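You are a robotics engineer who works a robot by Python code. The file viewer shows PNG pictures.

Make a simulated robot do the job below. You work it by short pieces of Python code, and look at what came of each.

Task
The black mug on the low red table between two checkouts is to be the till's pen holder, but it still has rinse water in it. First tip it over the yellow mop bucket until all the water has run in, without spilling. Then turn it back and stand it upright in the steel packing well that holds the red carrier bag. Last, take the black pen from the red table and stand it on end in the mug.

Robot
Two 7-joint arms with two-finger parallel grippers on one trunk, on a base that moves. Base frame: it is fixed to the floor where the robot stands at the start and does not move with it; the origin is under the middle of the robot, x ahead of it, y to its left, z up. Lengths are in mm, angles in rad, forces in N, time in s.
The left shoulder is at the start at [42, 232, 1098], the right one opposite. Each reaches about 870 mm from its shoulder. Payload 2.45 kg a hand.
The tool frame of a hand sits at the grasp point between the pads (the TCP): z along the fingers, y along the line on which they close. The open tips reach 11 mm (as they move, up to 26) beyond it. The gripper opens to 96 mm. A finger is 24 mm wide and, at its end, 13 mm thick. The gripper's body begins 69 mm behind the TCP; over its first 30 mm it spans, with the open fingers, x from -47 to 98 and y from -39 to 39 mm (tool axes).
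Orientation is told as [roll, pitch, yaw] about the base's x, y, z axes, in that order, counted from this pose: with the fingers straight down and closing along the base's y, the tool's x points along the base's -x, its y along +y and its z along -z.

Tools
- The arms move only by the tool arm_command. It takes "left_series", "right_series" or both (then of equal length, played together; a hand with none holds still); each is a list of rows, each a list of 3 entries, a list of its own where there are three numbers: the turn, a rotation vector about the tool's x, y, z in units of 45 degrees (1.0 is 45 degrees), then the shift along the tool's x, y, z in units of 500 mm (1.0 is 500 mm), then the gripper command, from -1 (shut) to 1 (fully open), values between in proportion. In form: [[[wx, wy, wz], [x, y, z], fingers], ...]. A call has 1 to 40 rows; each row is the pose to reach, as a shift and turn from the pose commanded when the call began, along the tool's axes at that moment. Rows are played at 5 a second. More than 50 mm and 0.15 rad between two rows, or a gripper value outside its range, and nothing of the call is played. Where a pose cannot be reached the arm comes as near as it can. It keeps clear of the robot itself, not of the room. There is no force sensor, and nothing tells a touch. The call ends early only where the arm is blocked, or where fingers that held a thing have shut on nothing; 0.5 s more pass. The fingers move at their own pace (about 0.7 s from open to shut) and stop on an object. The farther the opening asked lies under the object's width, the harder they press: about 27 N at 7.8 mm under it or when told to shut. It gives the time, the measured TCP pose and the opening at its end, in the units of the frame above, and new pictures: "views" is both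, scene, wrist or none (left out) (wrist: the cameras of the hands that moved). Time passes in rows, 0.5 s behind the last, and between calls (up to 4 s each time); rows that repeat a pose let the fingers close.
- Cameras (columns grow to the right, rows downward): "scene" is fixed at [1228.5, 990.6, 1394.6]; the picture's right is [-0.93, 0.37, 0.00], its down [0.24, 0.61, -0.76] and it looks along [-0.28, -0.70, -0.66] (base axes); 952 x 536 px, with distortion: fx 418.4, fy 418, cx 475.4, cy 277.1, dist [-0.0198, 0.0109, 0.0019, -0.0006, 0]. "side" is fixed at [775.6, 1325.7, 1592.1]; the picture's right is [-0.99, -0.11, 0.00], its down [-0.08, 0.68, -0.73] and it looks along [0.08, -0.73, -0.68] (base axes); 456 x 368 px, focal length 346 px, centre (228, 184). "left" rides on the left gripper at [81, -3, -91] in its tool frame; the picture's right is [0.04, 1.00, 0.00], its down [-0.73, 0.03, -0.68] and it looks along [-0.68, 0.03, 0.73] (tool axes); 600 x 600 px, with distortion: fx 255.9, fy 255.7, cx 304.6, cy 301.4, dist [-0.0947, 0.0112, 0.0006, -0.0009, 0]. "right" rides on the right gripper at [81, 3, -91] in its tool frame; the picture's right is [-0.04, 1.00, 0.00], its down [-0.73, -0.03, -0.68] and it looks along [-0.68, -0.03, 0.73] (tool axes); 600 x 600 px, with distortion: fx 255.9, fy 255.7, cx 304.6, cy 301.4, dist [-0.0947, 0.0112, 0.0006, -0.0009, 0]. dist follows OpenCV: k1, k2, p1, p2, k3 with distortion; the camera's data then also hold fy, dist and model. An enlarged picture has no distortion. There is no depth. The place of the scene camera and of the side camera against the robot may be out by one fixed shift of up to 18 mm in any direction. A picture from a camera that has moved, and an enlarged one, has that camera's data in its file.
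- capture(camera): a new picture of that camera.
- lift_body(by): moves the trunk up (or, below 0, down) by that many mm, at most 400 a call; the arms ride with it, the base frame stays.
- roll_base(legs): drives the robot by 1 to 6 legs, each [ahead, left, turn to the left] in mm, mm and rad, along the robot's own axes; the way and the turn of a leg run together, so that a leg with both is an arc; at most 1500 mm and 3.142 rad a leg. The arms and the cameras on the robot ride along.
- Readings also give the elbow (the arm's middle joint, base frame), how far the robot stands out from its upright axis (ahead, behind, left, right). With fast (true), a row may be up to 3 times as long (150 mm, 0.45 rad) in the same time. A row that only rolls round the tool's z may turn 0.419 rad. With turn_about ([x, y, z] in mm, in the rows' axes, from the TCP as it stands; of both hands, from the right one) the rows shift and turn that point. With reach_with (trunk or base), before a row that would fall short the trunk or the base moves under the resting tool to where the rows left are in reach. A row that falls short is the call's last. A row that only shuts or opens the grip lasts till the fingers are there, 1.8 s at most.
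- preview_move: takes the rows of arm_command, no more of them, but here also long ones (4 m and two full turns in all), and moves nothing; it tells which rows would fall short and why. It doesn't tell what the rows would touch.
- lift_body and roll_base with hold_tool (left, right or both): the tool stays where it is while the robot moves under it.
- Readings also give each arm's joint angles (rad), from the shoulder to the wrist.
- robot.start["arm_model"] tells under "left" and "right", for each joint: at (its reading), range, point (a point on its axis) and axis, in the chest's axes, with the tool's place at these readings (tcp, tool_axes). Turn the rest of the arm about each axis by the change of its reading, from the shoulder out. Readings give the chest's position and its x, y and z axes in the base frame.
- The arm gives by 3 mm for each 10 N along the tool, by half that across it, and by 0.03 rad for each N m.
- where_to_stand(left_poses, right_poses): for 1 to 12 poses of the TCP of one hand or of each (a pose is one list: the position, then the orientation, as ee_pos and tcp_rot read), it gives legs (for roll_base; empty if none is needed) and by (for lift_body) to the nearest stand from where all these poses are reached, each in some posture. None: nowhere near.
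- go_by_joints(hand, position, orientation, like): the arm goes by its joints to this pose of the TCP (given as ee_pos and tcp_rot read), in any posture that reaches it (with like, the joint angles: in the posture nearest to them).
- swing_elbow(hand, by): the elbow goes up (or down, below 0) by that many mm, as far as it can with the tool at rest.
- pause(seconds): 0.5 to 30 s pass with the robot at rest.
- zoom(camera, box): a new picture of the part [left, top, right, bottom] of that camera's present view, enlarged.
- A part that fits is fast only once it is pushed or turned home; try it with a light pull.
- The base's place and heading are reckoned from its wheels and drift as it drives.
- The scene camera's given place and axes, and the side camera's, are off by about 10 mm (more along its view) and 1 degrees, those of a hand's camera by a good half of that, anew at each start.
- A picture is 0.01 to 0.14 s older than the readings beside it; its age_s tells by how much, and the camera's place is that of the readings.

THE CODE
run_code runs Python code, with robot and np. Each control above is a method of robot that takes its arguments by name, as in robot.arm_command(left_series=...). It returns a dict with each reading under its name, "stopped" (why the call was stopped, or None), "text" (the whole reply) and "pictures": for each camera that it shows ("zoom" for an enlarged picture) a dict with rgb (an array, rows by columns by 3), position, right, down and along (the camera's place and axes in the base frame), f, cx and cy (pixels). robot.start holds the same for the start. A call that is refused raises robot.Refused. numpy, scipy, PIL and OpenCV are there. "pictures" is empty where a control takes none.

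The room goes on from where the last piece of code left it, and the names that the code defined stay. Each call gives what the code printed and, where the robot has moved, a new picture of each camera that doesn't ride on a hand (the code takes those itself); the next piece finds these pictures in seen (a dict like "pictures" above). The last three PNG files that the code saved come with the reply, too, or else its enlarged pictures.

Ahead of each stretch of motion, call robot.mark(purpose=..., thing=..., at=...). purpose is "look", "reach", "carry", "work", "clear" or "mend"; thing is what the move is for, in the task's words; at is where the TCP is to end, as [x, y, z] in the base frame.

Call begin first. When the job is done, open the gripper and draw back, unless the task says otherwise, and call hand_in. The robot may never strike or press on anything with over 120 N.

Request:
begin()

```text
The code runs in /workdir/runs/start0.
t: 0.0
left_ee_pos: [460.9, 260.6, 1031.3]
left_tcp_rot: [-0.001, 0.003, 0.0]
left_finger_gap: 96.1
left_joint angles: [1.635, 0.897, -1.08, 1.881, 1.689, -2.011, 1.005]
left_elbow: [278.9, 482.9, 1103.7]
right_ee_pos: [467.3, -171.5, 1065.9]
right_tcp_rot: [-0.002, 0.002, 0.0]
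right_finger_gap: 95.9
right_joint angles: [1.766, 0.674, -1.152, 1.799, -1.384, 2.011, -1.958]
right_elbow: [324.5, -426.8, 1134.2]
trunk travel left (down, up): [-266.0, 300.0]
robot x, y, heading: [0.4, -0.3, -0.007]
stands out: [515.0, 311.0, 563.0, 501.0]
chest position: [27.6, -0.4, 1098.5]
chest axes: [[0.9937, -0.0001, -0.1118], [0.0, 1.0, -0.0005], [0.1118, 0.0005, 0.9937]]
at 0 s; pictures: scene, side
```

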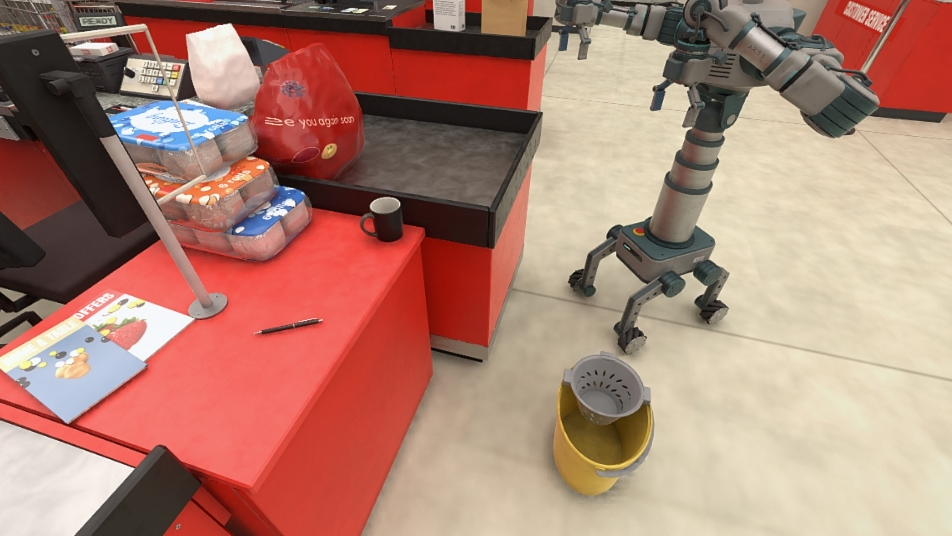

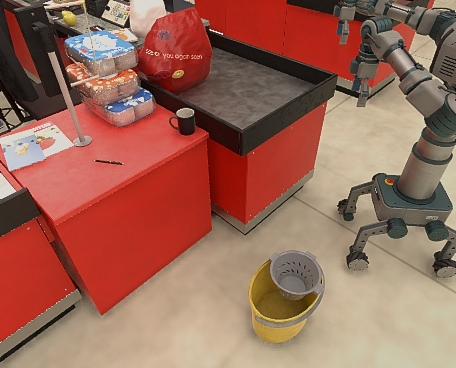

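```python
import cv2, json
from PIL import Image
S=robot.start
print({k:(v if k not in('pictures','text') else None) for k,v in S.items()})
for k,p in S['pictures'].items():
    print(k,{a:b for a,b in p.items() if a!='rgb'})
def save(p,name):
    Image.fromarray(p['rgb']).save(name)
def zoom(cam,box,name=None):
    r=robot.zoom(camera=cam,box=box); p=r['pictures']['zoom']
    print(cam,box,p['rgb'].shape,{a:b for a,b in p.items() if a!='rgb'})
    if name: save(p,name)
    return p
z1=zoom('scene',[340,175,430,265],'z1.png')
z2=zoom('side',[155,92,215,152],'z2.png')
z3=zoom('scene',[520,340,690,510],'z3.png')
```

```text
{'stopped': None, 'text': None, 't': 0.0, 'left_ee_pos': [460.9, 260.6, 1031.3], 'left_tcp_rot': [-0.001, 0.003, 0.0], 'left_finger_gap': 96.1, 'left_joint angles': [1.635, 0.897, -1.08, 1.881, 1.689, -2.011, 1.005], 'left_elbow': [278.9, 482.9, 1103.7], 'right_ee_pos': [467.3, -171.5, 1065.9], 'right_tcp_rot': [-0.002, 0.002, 0.0], 'right_finger_gap': 95.9, 'right_joint angles': [1.766, 0.674, -1.152, 1.799, -1.384, 2.011, -1.958], 'right_elbow': [324.5, -426.8, 1134.2], 'trunk travel left (down, up)': [-266.0, 300.0], 'robot x, y, heading': [0.4, -0.3, -0.007], 'stands out': [515.0, 311.0, 563.0, 501.0], 'chest position': [27.6, -0.4, 1098.5], 'chest axes': [[0.9937, -0.0001, -0.1118], [0.0, 1.0, -0.0005], [0.1118, 0.0005, 0.9937]], 'pictures': None, 'arm_model': {'left': {'at': [1.63607, 0.89727, -1.08088, 1.88216, 1.68965, -2.01132, 1.00514], 'range': [[-1.15192, 2.96706], [-0.40143, 2.56563], [-2.56563, 2.56563], [0.03491, 2.51327], [-2.86234, 2.86234], [-2.00713, 2.00713], [-3.00197, 3.00197]], 'point': [[14.9, 160.8, 0.9], [14.8, 231.8, 1.0], [78.9, 312.3, 5.5], [248.3, 483.3, 31.8], [316.3, 423.4, 86.4], [409.6, 258.9, 189.6], [416.0, 259.0, 135.0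]], 'axis': [[0.0001, -1.0, -0.0005], [-0.0699, -0.0005, 0.9976], [-0.6222, -0.7816, -0.044], [0.4285, -0.293, -0.8547], [-0.433, 0.7636, -0.4789], [-0.8382, -0.5365, -0.0975], [-0.1151, -0.0007, 0.9934]], 'slides': [False, False, False, False, False, False, False], 'tcp': [433.4, 259.1, -15.6], 'tool_axes': [[-0.9934, -0.0006, -0.1151], [-0.0007, 1.0, 0.0007], [0.1151, 0.0007, -0.9934]]}, 'right': {'at': [1.76715, 0.673, -1.15262, 1.79996, -1.3844, 2.01132, -1.95861], 'range': [[-1.15192, 2.96706], [-0.40143, 2.56563], [-2.56563, 2.56563], [0.03491, 2.51327], [-2.86234, 2.86234], [-2.00713, 2.00713], [-3.00197, 3.00197]], 'point': [[14.9, -162.0, 0.8], [14.9, -233.0, 0.7], [93.8, -297.1, 16.8], [292.4, -425.2, 69.7], [347.8, -353.8, 124.9], [410.4, -173.4, 224.7], [416.7, -173.4, 170.0]], 'axis': [[0.0001, -1.0, -0.0005], [0.1996, 0.0005, -0.9799], [0.7663, -0.6233, 0.1557], [-0.4304, -0.318, 0.8447], [0.2905, 0.8373, 0.4632], [-0.9196, 0.3781, -0.1067], [0.1154, 0.0003, -0.9933]], 'slides': [False, False, False, False, False, False, False], 'tcp': [434.2, -173.4, 19.4], 'tool_axes': [[-0.9933, 0.0, -0.1154], [-0.0001, 1.0, 0.0003], [0.1154, 0.0003, -0.9933]]}}}
scene {'position': array([1228.5,  990.6, 1394.6]), 'right': array([-0.9295,  0.3688,  0.    ]), 'down': array([ 0.2417,  0.6092, -0.7552]), 'along': array([-0.2785, -0.702 , -0.6555]), 'f': 418.4, 'cx': 475.4, 'cy': 277.1, 'fy': 418.0, 'dist': array([-0.0198,  0.0109,  0.0019, -0.0006,  0.    ]), 'model': 'radial', 'age_s': 0.078}
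right {'position': array([ 383.9, -170.3, 1156. ]), 'right': array([ 0.04  ,  0.9992, -0.0024]), 'down': array([ 0.7347, -0.0278,  0.6778]), 'along': array([ 0.6771, -0.0289, -0.7353]), 'f': 255.9, 'cx': 304.6, 'cy': 301.4, 'fy': 255.7, 'dist': array([-0.0947,  0.0112,  0.0006, -0.0009,  0.    ]), 'model': 'radial', 'age_s': 0.034}
left {'position': array([ 378.8,  254.3, 1120.4]), 'right': array([-3.980e-02,  9.992e-01,  5.000e-04]), 'down': array([0.7338, 0.0289, 0.6787]), 'along': array([ 0.6782,  0.0274, -0.7344]), 'f': 255.9, 'cx': 304.6, 'cy': 301.4, 'fy': 255.7, 'dist': array([-0.0947,  0.0112,  0.0006, -0.0009,  0.    ]), 'model': 'radial', 'age_s': 0.037}
side {'position': array([ 775.6, 1325.7, 1592.1]), 'right': array([-0.9936, -0.1128,  0.    ]), 'down': array([-0.0769,  0.6771, -0.7318]), 'along': array([ 0.0826, -0.7272, -0.6815]), 'f': 346.2, 'cx': 228.0, 'cy': 184.0, 'age_s': 0.052}
scene [340, 175, 430, 265] (537, 952, 3) {'position': array([1228.5,  990.6, 1394.6]), 'right': array([-0.9295,  0.3688,  0.    ]), 'down': array([ 0.2417,  0.6092, -0.7552]), 'along': array([-0.2785, -0.702 , -0.6555]), 'f': 2477.8, 'cx': 1012.6, 'cy': 608.3, 'age_s': 0.078}
side [155, 92, 215, 152] (368, 456, 3) {'position': array([ 775.6, 1325.7, 1592.1]), 'right': array([-0.9936, -0.1128,  0.    ]), 'down': array([-0.0769,  0.6771, -0.7318]), 'along': array([ 0.0826, -0.7272, -0.6815]), 'f': 2123.5, 'cx': 491.7, 'cy': 564.3, 'age_s': 0.052}
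scene [520, 340, 690, 510] (537, 952, 3) {'position': array([1228.5,  990.6, 1394.6]), 'right': array([-0.9295,  0.3688,  0.    ]), 'down': array([ 0.2417,  0.6092, -0.7552]), 'along': array([-0.2785, -0.702 , -0.6555]), 'f': 1311.9, 'cx': 67.1, 'cy': -197.5, 'age_s': 0.078}
at 0 s; pictures: z1.png, z2.png, z3.png
```

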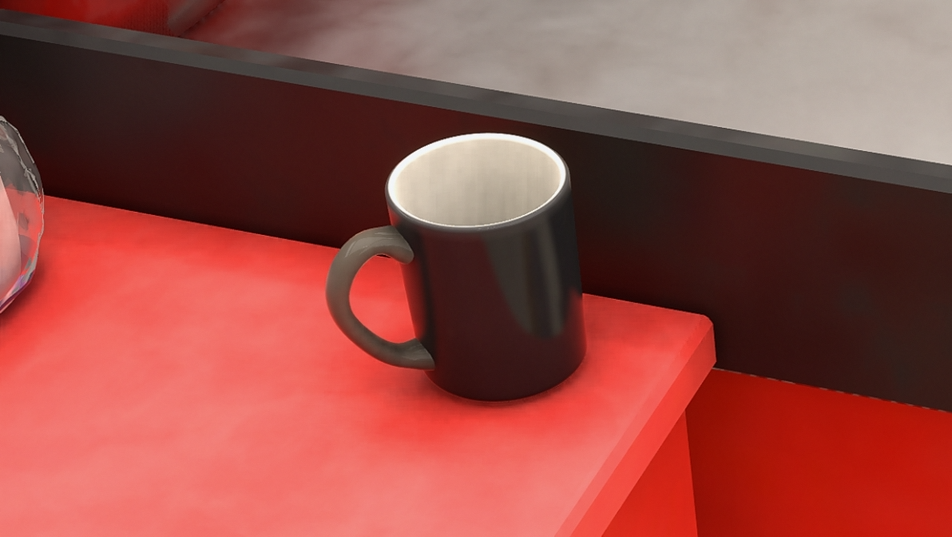

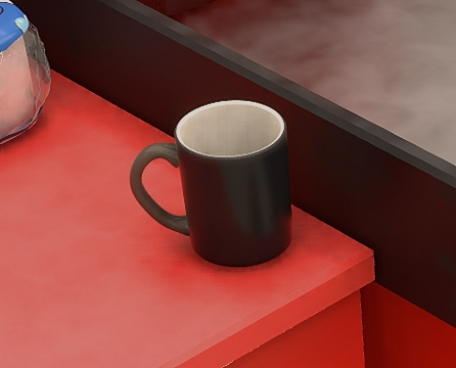

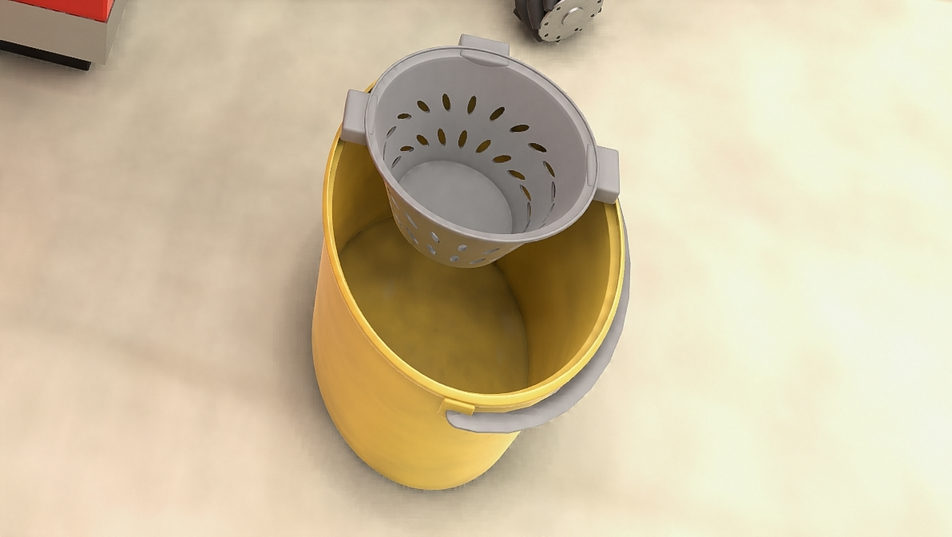

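```python
z4=zoom('side',[235,240,345,350],'z4.png')
save(S['pictures']['left'],'l.png');save(S['pictures']['right'],'r.png')
```

```text
side [235, 240, 345, 350] (368, 456, 3) {'position': array([ 775.6, 1325.7, 1592.1]), 'right': array([-0.9936, -0.1128,  0.    ]), 'down': array([-0.0769,  0.6771, -0.7318]), 'along': array([ 0.0826, -0.7272, -0.6815]), 'f': 1158.3, 'cx': 20.6, 'cy': -187.3, 'age_s': 0.052}
at 0 s; pictures: z4.png, l.png, r.png
```

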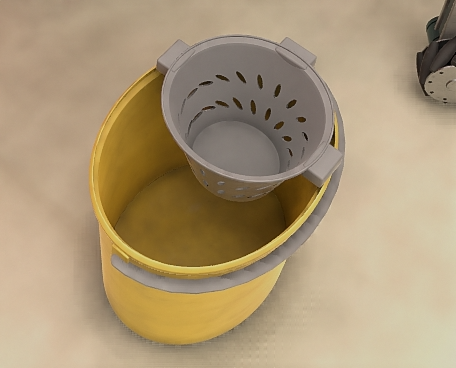

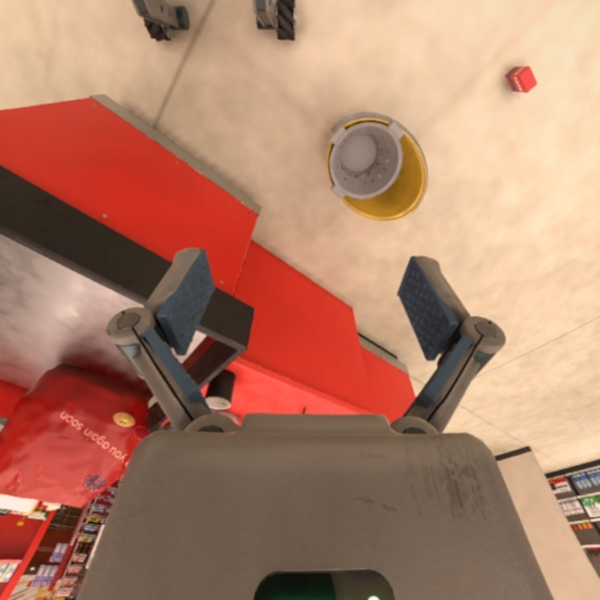

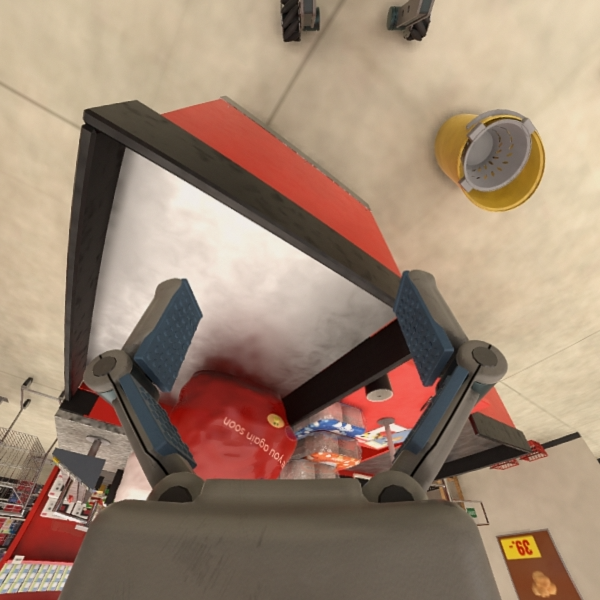

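```python
from scipy.spatial.transform import Rotation as Rot
from scipy.optimize import least_squares
np.set_printoptions(precision=3,suppress=True,linewidth=150)
def ray(p,uv):
    u,v=uv
    if p.get('dist') is not None:
        K=np.array([[p['f'],0,p['cx']],[0,p.get('fy',p['f']),p['cy']],[0,0,1.]])
        x,y=cv2.undistortPointsIter(np.array([[[u,v]]],float),K,np.array(p['dist'],float),None,None,(3,100,1e-9))[0,0]
    else:
        x,y=(u-p['cx'])/p['f'],(v-p['cy'])/p['f']
    d=x*np.array(p['right'])+y*np.array(p['down'])+np.array(p['along'])
    return np.array(p['position'],float),d/np.linalg.norm(d)
def proj(p,X):
    X=np.atleast_2d(np.array(X,float))-p['position']
    c=np.stack([X@p['right'],X@p['down'],X@p['along']],1)
    K=np.array([[p['f'],0,p['cx']],[0,p.get('fy',p['f']),p['cy']],[0,0,1.]])
    d=np.array(p['dist'],float) if p.get('dist') is not None else np.zeros(5)
    return cv2.projectPoints(c,np.zeros(3),np.zeros(3),K,d)[0][:,0,:]
def tri(*obs):
    A=np.zeros((3,3));b=np.zeros(3);rs=[]
    for p,uv in obs:
        o,d=ray(p,uv);M=np.eye(3)-np.outer(d,d);A+=M;b+=M@o;rs.append((o,M))
    X=np.linalg.solve(A,b)
    return X,np.array([np.linalg.norm(M@(X-o)) for o,M in rs])
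def onz(p,uv,z):
    o,d=ray(p,uv);return o+d*(z-o[2])/d[2]
P=S['pictures']
print('mug rim c',tri((z1,(478,181)),(z2,(231,129))))
print('table corner',tri((z1,(708,319)),(z2,(372,251))))
print('wringer',tri((z3,(481,144)),(z4,(248,108)),(P['left'],(366,158)),(P['right'],(496,154))))
z5=zoom('scene',[240,285,340,365],'z5.png')
z6=zoom('side',[80,137,140,187],'z6.png')
z7=zoom('scene',[240,60,570,270],'z7.png')
```

```text
mug rim c (array([1100.959,   63.052,  824.98 ]), array([17.345, 17.345]))
table corner (array([1006.088,   55.383,  725.405]), array([17.213, 17.213]))
wringer (array([566.224, 443.068, 276.747]), array([11.552, 11.247,  9.459,  1.616]))
scene [240, 285, 340, 365] (537, 952, 3) {'position': array([1228.5,  990.6, 1394.6]), 'right': array([-0.929,  0.369,  0.   ]), 'down': array([ 0.242,  0.609, -0.755]), 'along': array([-0.279, -0.702, -0.655]), 'f': 2791.0, 'cx': 1716.5, 'cy': -51.1, 'age_s': 0.078}
side [80, 137, 140, 187] (368, 456, 3) {'position': array([ 775.6, 1325.7, 1592.1]), 'right': array([-0.994, -0.113,  0.   ]), 'down': array([-0.077,  0.677, -0.732]), 'along': array([ 0.083, -0.727, -0.681]), 'f': 2548.2, 'cx': 1096.5, 'cy': 345.9, 'age_s': 0.052}
scene [240, 60, 570, 270] (537, 952, 3) {'position': array([1228.5,  990.6, 1394.6]), 'right': array([-0.929,  0.369,  0.   ]), 'down': array([ 0.242,  0.609, -0.755]), 'along': array([-0.279, -0.702, -0.655]), 'f': 1055.7, 'cx': 655.1, 'cy': 554.6, 'age_s': 0.078}
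at 0 s; pictures: z5.png, z6.png, z7.png
```

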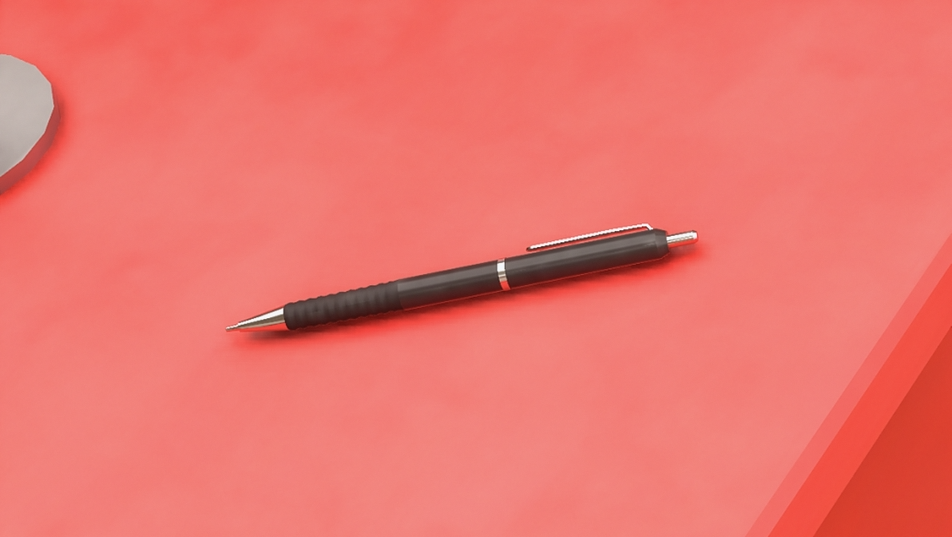

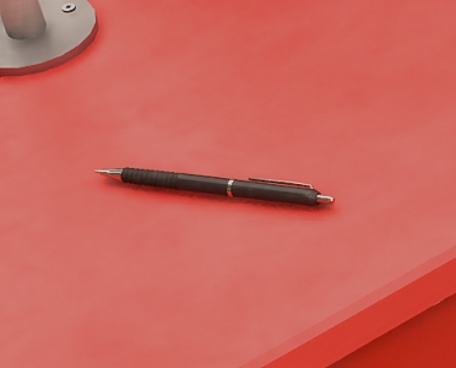

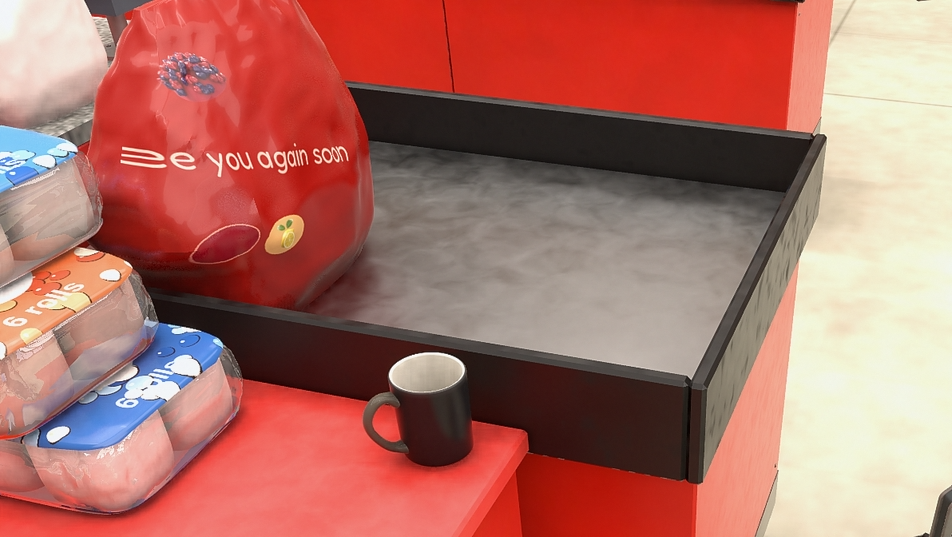

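```python
z8=zoom('right',[330,330,450,450],'z8.png')
z9=zoom('left',[170,290,320,440],'z9.png')
z10=zoom('side',[150,20,360,190],'z10.png')
```

```text
right [330, 330, 450, 450] (600, 600, 3) {'position': array([ 383.9, -170.3, 1156. ]), 'right': array([ 0.04 ,  0.999, -0.002]), 'down': array([ 0.735, -0.028,  0.678]), 'along': array([ 0.677, -0.029, -0.735]), 'f': 1178.5, 'cx': -117.4, 'cy': -132.3, 'age_s': 0.034}
left [170, 290, 320, 440] (600, 600, 3) {'position': array([ 378.8,  254.3, 1120.4]), 'right': array([-0.04 ,  0.999,  0.001]), 'down': array([0.734, 0.029, 0.679]), 'along': array([ 0.678,  0.027, -0.734]), 'f': 970.0, 'cx': 539.1, 'cy': 44.5, 'age_s': 0.037}
side [150, 20, 360, 190] (368, 456, 3) {'position': array([ 775.6, 1325.7, 1592.1]), 'right': array([-0.994, -0.113,  0.   ]), 'down': array([-0.077,  0.677, -0.732]), 'along': array([ 0.083, -0.727, -0.681]), 'f': 749.5, 'cx': 169.6, 'cy': 355.0, 'age_s': 0.052}
at 0 s; pictures: z8.png, z9.png, z10.png
```

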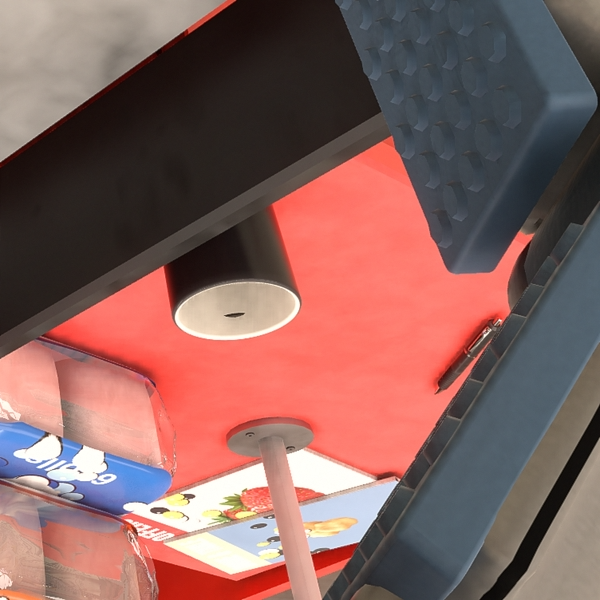

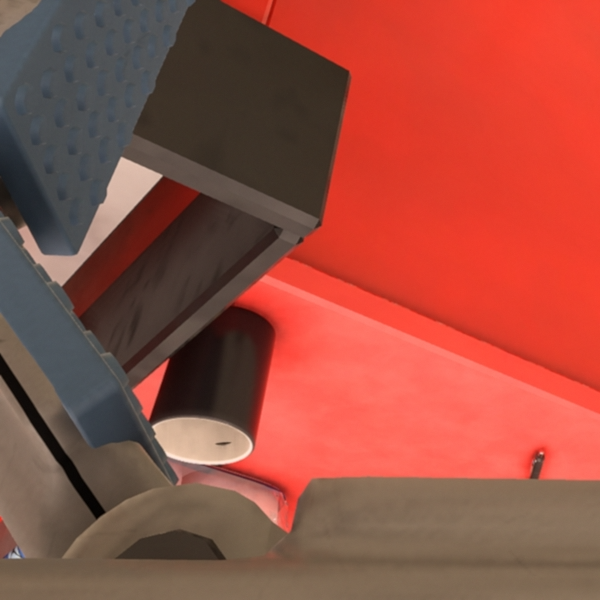

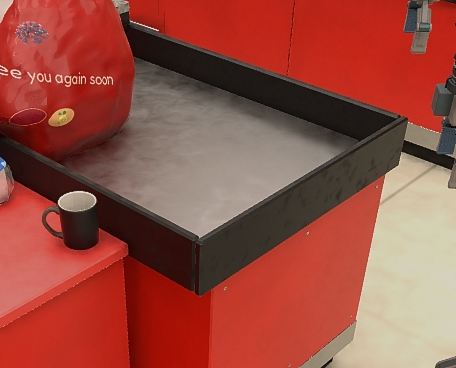

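```python
z11=zoom('scene',[540,0,740,140],'z11.png')
z12=zoom('side',[310,0,420,115],'z12.png')
z13=zoom('left',[310,100,440,230],'z13.png')
```

```text
scene [540, 0, 740, 140] (537, 952, 3) {'position': array([1228.5,  990.6, 1394.6]), 'right': array([-0.929,  0.369,  0.   ]), 'down': array([ 0.242,  0.609, -0.755]), 'along': array([-0.279, -0.702, -0.655]), 'f': 1562.9, 'cx': -146.1, 'cy': 1051.7, 'age_s': 0.078}
side [310, 0, 420, 115] (368, 456, 3) {'position': array([ 775.6, 1325.7, 1592.1]), 'right': array([-0.994, -0.113,  0.   ]), 'down': array([-0.077,  0.677, -0.732]), 'along': array([ 0.083, -0.727, -0.681]), 'f': 1107.9, 'cx': -210.4, 'cy': 588.8, 'age_s': 0.052}
left [310, 100, 440, 230] (600, 600, 3) {'position': array([ 378.8,  254.3, 1120.4]), 'right': array([-0.04 ,  0.999,  0.001]), 'down': array([0.734, 0.029, 0.679]), 'along': array([ 0.678,  0.027, -0.734]), 'f': 1022.5, 'cx': -9.6, 'cy': 887.8, 'age_s': 0.037}
at 0 s; pictures: z11.png, z12.png, z13.png
```

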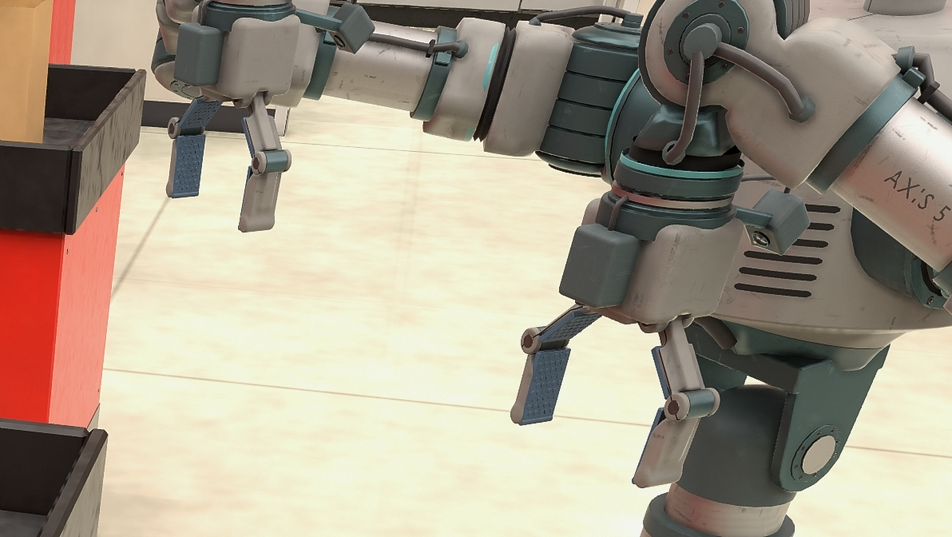

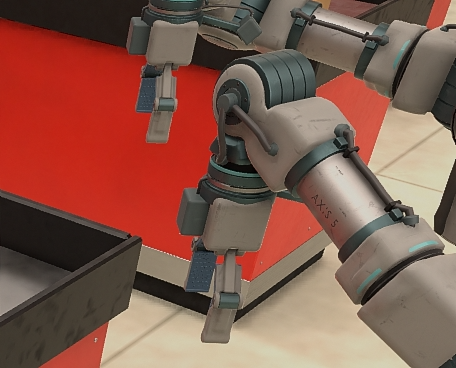

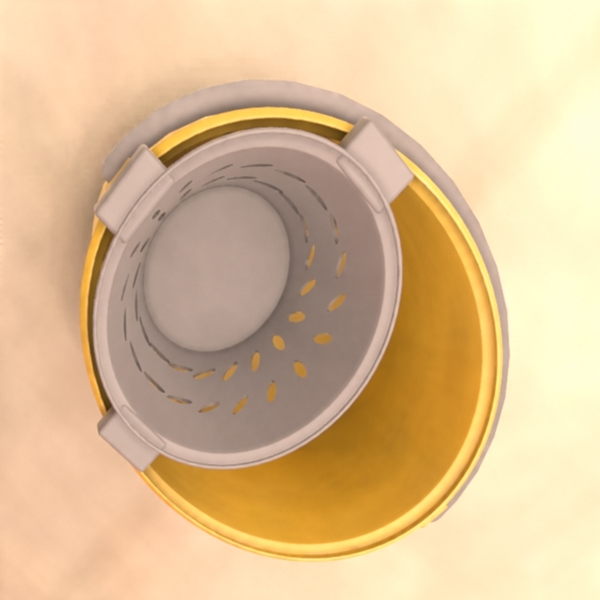

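```python
z14=zoom('right',[425,95,555,225],'z14.png')
z15=zoom('right',[60,70,250,260],'z15.png')
z16=zoom('left',[220,180,420,380],'z16.png')
```

```text
right [425, 95, 555, 225] (600, 600, 3) {'position': array([ 383.9, -170.3, 1156. ]), 'right': array([ 0.04 ,  0.999, -0.002]), 'down': array([ 0.735, -0.028,  0.678]), 'along': array([ 0.677, -0.029, -0.735]), 'f': 877.7, 'cx': -426.8, 'cy': 858.6, 'age_s': 0.034}
right [60, 70, 250, 260] (600, 600, 3) {'position': array([ 383.9, -170.3, 1156. ]), 'right': array([ 0.04 ,  0.999, -0.002]), 'down': array([ 0.735, -0.028,  0.678]), 'along': array([ 0.677, -0.029, -0.735]), 'f': 646.7, 'cx': 738.9, 'cy': 703.8, 'age_s': 0.034}
left [220, 180, 420, 380] (600, 600, 3) {'position': array([ 378.8,  254.3, 1120.4]), 'right': array([-0.04 ,  0.999,  0.001]), 'down': array([0.734, 0.029, 0.679]), 'along': array([ 0.678,  0.027, -0.734]), 'f': 737.8, 'cx': 251.8, 'cy': 366.3, 'age_s': 0.037}
at 0 s; pictures: z14.png, z15.png, z16.png
```

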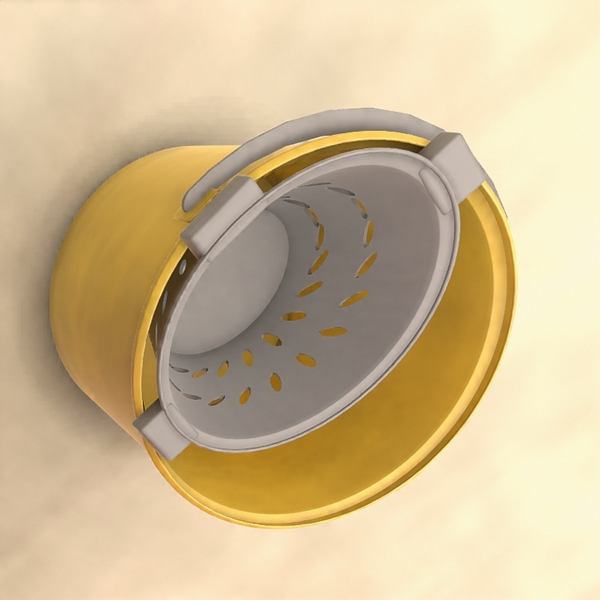

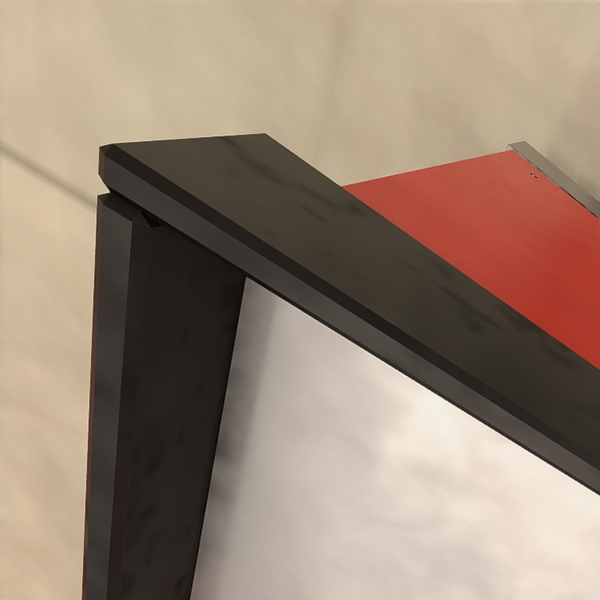

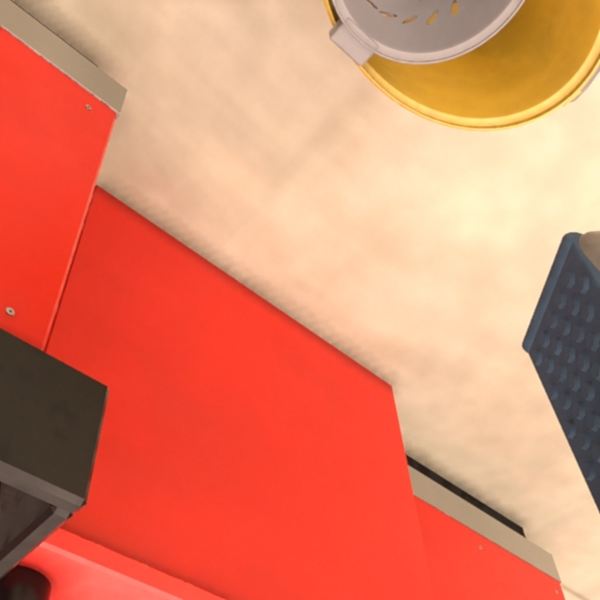

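```python
z17=zoom('scene',[380,190,560,400],'z17.png')
z18=zoom('side',[180,120,330,250],'z18.png')
z19=zoom('side',[0,80,220,320],'z19.png')
```

```text
scene [380, 190, 560, 400] (537, 952, 3) {'position': array([1228.5,  990.6, 1394.6]), 'right': array([-0.929,  0.369,  0.   ]), 'down': array([ 0.242,  0.609, -0.755]), 'along': array([-0.279, -0.702, -0.655]), 'f': 1066.3, 'cx': 489.6, 'cy': 223.0, 'age_s': 0.078}
side [180, 120, 330, 250] (368, 456, 3) {'position': array([ 775.6, 1325.7, 1592.1]), 'right': array([-0.994, -0.113,  0.   ]), 'down': array([-0.077,  0.677, -0.732]), 'along': array([ 0.083, -0.727, -0.681]), 'f': 980.1, 'cx': 151.6, 'cy': 181.2, 'age_s': 0.052}
side [0, 80, 220, 320] (368, 456, 3) {'position': array([ 775.6, 1325.7, 1592.1]), 'right': array([-0.994, -0.113,  0.   ]), 'down': array([-0.077,  0.677, -0.732]), 'along': array([ 0.083, -0.727, -0.681]), 'f': 530.9, 'cx': 349.6, 'cy': 159.5, 'age_s': 0.052}
at 0 s; pictures: z17.png, z18.png, z19.png
```

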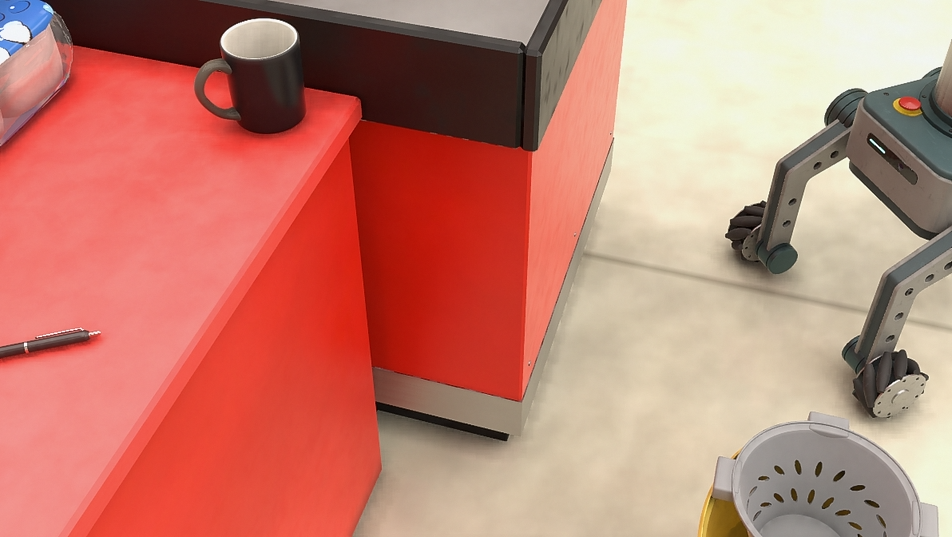

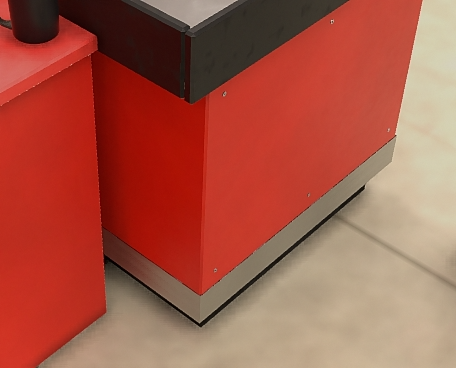

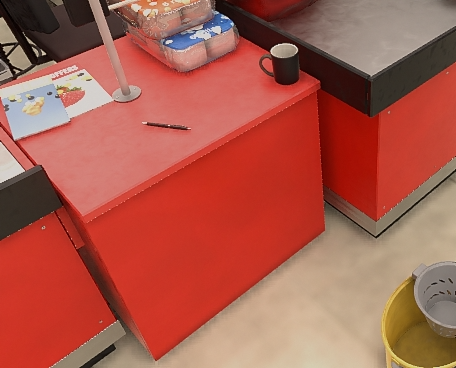

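```python
camof={}
for z in (z1,z3,z5,z7,z11,z17,P['scene']): z['cam']='scene'
for z in (z2,z4,z6,z10,z12,z18,z19,P['side']): z['cam']='side'
for z in (z9,z13,z16,P['left']): z['cam']='left'
for z in (z8,z14,z15,P['right']): z['cam']='right'
OBS={
'mugrim':[(z1,(478,181)),(z2,(231,129)),(z8,(236,310)),(z9,(201,441))],
'tcorner':[(z1,(708,319)),(z2,(372,251))],
'pentip':[(z5,(226,329)),(z6,(95,171)),(z8,(435,394))],
'penbut':[(z5,(697,237)),(z6,(334,200)),(z9,(541,452))],
'wring':[(z3,(481,144)),(z4,(248,108)),(z13,(248,297)),(z14,(309,300))],
'scr1':[(z16,(88,107)),(z18,(215,270)),(z17,(529,364))],
'scr2':[(z16,(10,311)),(z18,(224,94))],
'scr3':[(z15,(534,175)),(z18,(389,130)),(z17,(611,134))],
'tf1':[(z16,(97,185)),(z17,(381,468)),(z18,(106,313))],
'tf2':[(z16,(392,385)),(z19,(156,361))],
'wtop1':[(z9,(318,224)),(z17,(533,53)),(z18,(189,32))],
'wbot1':[(z9,(349,70)),(z17,(536,150)),(z18,(192,102))],
'wtop2':[(z15,(105,165)),(z7,(823,136)),(z12,(138,238))],
'Lp':[(z11,(536,422)),(z12,(197,291))],
'Lo':[(z11,(657,485)),(z12,(215,341))],
'Rp':[(z11,(185,196)),(z12,(144,112))],
'Ro':[(z11,(257,231)),(z12,(157,142))],
}
KN={'Lp':([460.9,212.6,1020.3],[2,2,2]),'Lo':([460.9,317,1020.3],[2,4,2]),'Rp':([467.3,-219.5,1054.9],[2,2,2]),'Ro':([467.3,-115,1054.9],[2,4,2]),
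'tf1':([0,0,0],[1e6,1e6,4]),'tf2':([0,0,0],[1e6,1e6,4])}
cams=['scene','side','left','right']
def corr(p,c):
    q=dict(p);A=np.stack([p['right'],p['down'],p['along']],1)
    B=A@Rot.from_rotvec(c[3:]).as_matrix()
    q['position']=np.array(p['position'])+A@c[:3];q['right'],q['down'],q['along']=B.T
    return q
def BA(OBS,KN,verbose=True):
    names=list(OBS)
    x0=np.concatenate([np.zeros(24)]+[tri(*OBS[n])[0] for n in names])
    def res(x,det=False):
        C={c:x[6*i:6*i+6] for i,c in enumerate(cams)};r=[]
        for c in cams:
            s=([14,14,18]+[0.015]*3) if c in('scene','side') else ([4,4,5]+[0.008]*3)
            r+=list(C[c]/s)
        for i,n in enumerate(names):
            X=x[24+3*i:27+3*i];e=[]
            for p,uv in OBS[n]:
                d=(proj(corr(p,C[p['cam']]),X)[0]-uv)
                sig=max(1.0,p['f']*0.0012)*(3 if n=='wring' else 1)
                r+=list(d/sig);e.append(np.round(d,1))
            if n in KN: r+=list((X-KN[n][0])/np.array(KN[n][1]))
            if det: print(n,X.round(1),*e)
        return np.array(r)
    s=least_squares(res,x0,x_scale='jac',loss='soft_l1')
    if verbose: res(s.x,True)
    C={c:s.x[6*i:6*i+6] for i,c in enumerate(cams)}
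    cov=np.linalg.inv(s.jac.T@s.jac);sd=np.sqrt(np.diag(cov))
    print(C,s.cost,sd[24:27])
    return C,{n:s.x[24+3*i:27+3*i] for i,n in enumerate(names)}
C,PT=BA(OBS,KN)
def cc(p): return corr(p,C[p['cam']])
```

```text
mugrim [1103.6   32.4  794.6] [-0.2 -0.3] [-0.8 -1.1] [ 0.3 -0. ] [-0.1 -0.3]
tcorner [1006.5   31.   695.5] [0.1 0.5] [ 0.1 -0.5]
pentip [1452.5  282.   702.7] [0.1 0.3] [-0.  -0.5] [-0. -0.]
penbut [1310.4  295.3  704.1] [-1.2 -2. ] [-0.5 -1.4] [ 0.8 -1.1]
wring [572.6 453.7 278.7] [ 5.5 -1.4] [4.8 2.1] [0.4 1.2] [-1.5  0.8]
scr1 [798.1  61.5 196.1] [ 0.1 -0.1] [-0.3  0.3] [-0.  -0.5]
scr2 [797.9  61.  618.7] [ 0.1 -0.3] [-0.4 -0.7]
scr3 [ 437.5 -400.6  190.5] [-0. -0.] [-0.3  0.4] [ 0.1 -0.4]
tf1 [1021.5   20.8   -1.4] [-0.   0.1] [0.5 0.5] [-0.1 -0.9]
tf2 [1472.2  600.2   -0.2] [-0.2  0.5] [0.5 0.6]
wtop1 [848.4 145.8 785.2] [-0.7  1.2] [0.5 2.1] [1.1 2.8]
wbot1 [842.4 147.5 663.4] [0.1 0. ] [-0.6 -0.4] [0.6 0.5]
wtop2 [ 394.5 -437.6  782.9] [ 0.1 -0.1] [-1.2 -0.1] [ 0.6 -0.4]
Lp [ 460.9  212.1 1020.9] [0.3 0.7] [-0.2 -0.3]
Lo [ 460.3  317.3 1020.7] [-0.1 -0.3] [-0.2  0.4]
Rp [ 467.9 -219.9 1055.4] [0.3 0.5] [ 0.2 -0.1]
Ro [ 466.3 -115.1 1054.8] [ 0.3 -0.3] [-0.8  0.1]
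{'scene': array([-1.766,  8.637, 12.223, -0.015,  0.   , -0.008]), 'side': array([ 4.686,  9.867,  1.31 ,  0.009, -0.001,  0.012]), 'left': array([-1.246,  9.699,  3.285, -0.001,  0.003,  0.001]), 'right': array([11.092, -3.812,  6.494, -0.005, -0.002,  0.001])} 16.050594326001733 [4.314 4.231 3.598]
at 0 s; pictures: none, as the robot has not moved
```

```python
zr=PT['mugrim'][2]
print('rim outer',[np.linalg.norm(onz(cc(z1),uv,zr)-PT['mugrim']).round(1) for uv in [(386,190),(571,175),(487,132),(470,231)]],[np.linalg.norm(onz(cc(z2),uv,zr)-PT['mugrim']).round(1) for uv in [(174,131),(288,126)]],[np.linalg.norm(onz(cc(z8),uv,zr)-PT['mugrim']).round(1) for uv in [(172,316),(302,304)]])
print('handle outer',tri((cc(z1),(326,298)),(cc(z2),(131,181))))
print('handle top root',tri((cc(z1),(402,243)),(cc(z2),(177,154))))
print('handle low root',tri((cc(z1),(425,356)),(cc(z2),(188,226))))
# bucket rim
rim={'z3':(z3,[(323,215),(330,160),(333,262),(360,325),(400,372),(500,407),(545,397),(590,355),(618,295),(624,240)]),
'z4':(z4,[(88,180),(100,130),(130,88),(95,220),(150,269),(190,275),(240,265),(290,232),(338,130)]),
'z13':(z13,[(270,106),(200,119),(85,300),(90,370),(180,515),(250,550),(320,561),(400,541),(470,475),(503,360),(490,270),(450,200)]),
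'z14':(z14,[(370,131),(300,144),(133,380),(150,310),(200,510),(280,528),(380,500),(470,410),(517,280),(505,215)])}
def ell(x,pts):
    c,s=np.cos(x[5]),np.sin(x[5]);d=pts[:,:2]-x[:2]
    u=d@[c,s];v=d@[-s,c]
    return (np.sqrt((u/x[3])**2+(v/x[4])**2)-1)*(x[3]+x[4])/2
def fitrim(rim,x0):
    f=lambda x: ell(x,np.array([onz(cc(p),uv,x[2]) for p,l in rim.values() for uv in l]))
    s=least_squares(f,x0);print(s.x,s.fun.round(1));return s.x
BK=fitrim(rim,[600,500,270,170,130,1.0])
WR=fitrim({'a':(z3,[(365,115),(385,178),(440,226),(510,242),(570,222),(597,160),(570,100),(430,48)]),'b':(z4,[(161,100),(180,148),(250,181),(310,160),(333,115),(240,35)]),'c':(z13,[(270,127),(95,320),(220,469),(330,422),(402,270)])},[572,453,278,95,96,1.0])
# well floor: inner wall/floor line of far side wall
for uv in [(380,142),(600,170),(785,191)]:
    print(uv,[onz(cc(z7),uv,z).round(0) for z in (690,700,710)])
for uv in [(350,88),(600,116),(812,138)]:
    print('top inner',uv,onz(cc(z7),uv,782).round(0))
for uv in [(135,57),(250,99),(355,139)]:
    print(uv,[onz(cc(z10),uv,z).round(0) for z in (690,700,710)])
for uv in [(245,280),(191,598)]:
    print(uv,[onz(cc(z15),uv,z).round(0) for z in (690,700,710)])
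```

```text
rim outer [np.float64(39.5), np.float64(40.4), np.float64(40.7), np.float64(40.1)] [np.float64(39.9), np.float64(41.1)] [np.float64(39.9), np.float64(40.2)]
handle outer (array([1178.072,   43.407,  755.576]), array([1.953, 1.953]))
handle top root (array([1141.712,   43.609,  777.96 ]), array([0.02, 0.02]))
handle low root (array([1140.76 ,   41.904,  716.031]), array([0.057, 0.057]))
[620.744 503.724 258.215 187.604 138.556   0.902] [-1.3 -2.1 -4.6 -3.4 -1.4 -0.3  1.1 -1.3 -0.   2.5  0.1 -0.4 -0.2  1.9  1.6  0.8 -0.2 -3.2  0.9 -0.2  0.1 -2.1 -0.4  2.7  0.7  1.8  3.4  3.2  2.9
  3.9  1.8 -1.1  0.9  3.7 -1.1  3.9  0.1 -1.2 -7.6 -3.  -2.5]
[581.851 451.205 288.508 111.508 109.208   0.751] [ 0.6 -1.  -0.1 -0.3  0.2  0.8 -0.1  0.5 -0.   1.4  0.7 -3.2 -0.4 -0.9  1.2 -0.2  0.9 -2.1  1.8]
(380, 142) [array([ 999., -901.,  690.]), array([1002., -874.,  700.]), array([1006., -846.,  710.])]
(600, 170) [array([ 682., -652.,  690.]), array([ 690., -628.,  700.]), array([ 698., -604.,  710.])]
(785, 191) [array([ 433., -468.,  690.]), array([ 444., -447.,  700.]), array([ 456., -426.,  710.])]
top inner (350, 88) [1032. -907.  782.]
top inner (600, 116) [ 684. -638.  782.]
top inner (812, 138) [ 412. -437.  782.]
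(135, 57) [array([ 1137., -1006.,   690.]), array([1133., -980.,  700.]), array([1129., -954.,  710.])]
(250, 99) [array([ 770., -725.,  690.]), array([ 770., -702.,  700.]), array([ 770., -679.,  710.])]
(355, 139) [array([ 496., -504.,  690.]), array([ 499., -483.,  700.]), array([ 502., -463.,  710.])]
(245, 280) [array([ 452., -462.,  690.]), array([ 451., -455.,  700.]), array([ 449., -449.,  710.])]
(191, 598) [array([ 673., -635.,  690.]), array([ 666., -625.,  700.]), array([ 660., -615.,  710.])]
at 0 s; pictures: none, as the robot has not moved
```

```python
T=np.array([0.614,0.789,0]);N=np.array([0.789,-0.614,0])
def tn(X): X=np.array(X);return np.array([X@T,X@N,X[2]]).round(0)
def xy(t,n,z): return t*T+n*N+np.array([0,0,z])
sc,sd=cc(P['scene']),cc(P['side'])
print('FL wheel',tri((sc,(634,343)),(sd,(358,264))))
print('RL wheel',tri((sc,(716,314)),(sd,(446,271))))
print('FR wheel',tri((sc,(579,280)),(sd,(345,208))))
print('pole base',tri((sc,(208,305)),(sd,(82,141))))
print('pole top',tri((sc,(80,84)),(sd,(48,30))))
print('red box',onz(cc(P['left']),(520,78),30))
for uv in [(335,180),(363,150),(365,130)]: print('bag',tn(onz(sc,uv,700)),tn(onz(sc,uv,760)))
for uv in [(177,94),(205,82),(211,65)]: print('bag',tn(onz(sd,uv,700)),tn(onz(sd,uv,760)))
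for uv in [(310,222),(265,260)]: print('rolls',tn(onz(sc,uv,705)))
for k in PT: print(k,tn(PT[k]))
za=zoom('scene',[550,180,760,370],'za.png')
zb=zoom('side',[325,160,456,290],'zb.png')
zc=zoom('scene',[0,0,400,340],'zc.png')
r=robot.where_to_stand(left_poses=[[1381,289,703,0,0,0]]);print(r['text'])
r=robot.where_to_stand(right_poses=[[1381,289,703,0,0,0]]);print(r['text'])
r=robot.where_to_stand(left_poses=[[688,589,400,0,-1.0,0.9]]);print(r['text'])
```

```text
FL wheel (array([219.324, 209.013,  44.817]), array([1.314, 1.314]))
RL wheel (array([-222.126,  206.274,   44.613]), array([2.49, 2.49]))
FR wheel (array([ 230.234, -195.599,   49.551]), array([4.266, 4.266]))
pole base (array([1544.447,  162.843,  709.192]), array([0.777, 0.777]))
pole top (array([1553.937,  118.377, 1164.848]), array([4.6, 4.6]))
red box [ 298.659 1013.69    30.   ]
bag [ 476. 1156.  700.] [ 570. 1086.  760.]
bag [ 246. 1176.  700.] [ 359. 1104.  760.]
bag [  77. 1256.  700.] [ 206. 1178.  760.]
bag [ 510. 1156.  700.] [ 578. 1063.  760.]
bag [ 313. 1149.  700.] [ 395. 1056.  760.]
bag [ 133. 1287.  700.] [ 228. 1185.  760.]
rolls [ 719. 1091.  705.]
rolls [ 900. 1104.  705.]
mugrim [703. 851. 795.]
tcorner [642. 775. 695.]
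pentip [1114.  973.  703.]
penbut [1038.  853.  704.]
wring [710. 173. 279.]
scr1 [539. 592. 196.]
scr2 [538. 592. 619.]
scr3 [-47. 591. 190.]
tf1 [644. 793.  -1.]
tf2 [1377.  793.   -0.]
wtop1 [636. 580. 785.]
wbot1 [634. 574. 663.]
wtop2 [-103.  580.  783.]
Lp [ 450.  233. 1021.]
Lo [ 533.  168. 1021.]
Rp [ 114.  504. 1055.]
Ro [ 196.  439. 1055.]
scene [550, 180, 760, 370] (537, 952, 3) {'position': array([1228.5,  990.6, 1394.6]), 'right': array([-0.929,  0.369,  0.   ]), 'down': array([ 0.242,  0.609, -0.755]), 'along': array([-0.279, -0.702, -0.655]), 'f': 1171.0, 'cx': -30.7, 'cy': 275.7, 'age_s': 0.078}
side [325, 160, 456, 290] (368, 456, 3) {'position': array([ 775.6, 1325.7, 1592.1]), 'right': array([-0.994, -0.113,  0.   ]), 'down': array([-0.077,  0.677, -0.732]), 'along': array([ 0.083, -0.727, -0.681]), 'f': 980.1, 'cx': -189.4, 'cy': 67.9, 'age_s': 0.052}
scene [0, 0, 400, 340] (537, 952, 3) {'position': array([1228.5,  990.6, 1394.6]), 'right': array([-0.929,  0.369,  0.   ]), 'down': array([ 0.242,  0.609, -0.755]), 'along': array([-0.279, -0.702, -0.655]), 'f': 652.6, 'cx': 781.4, 'cy': 438.4, 'age_s': 0.078}
legs: [[1050.0, 675.0, 0.0], [0.0, 0.0, -1.047]]
by: 0.0
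legs: [[1050.0, 675.0, 0.0]]
by: 0.0
legs: [[150.0, 75.0, 0.0]]
by: -200.0
at 0 s; pictures: scene, side, za.png, zb.png, zc.png
```

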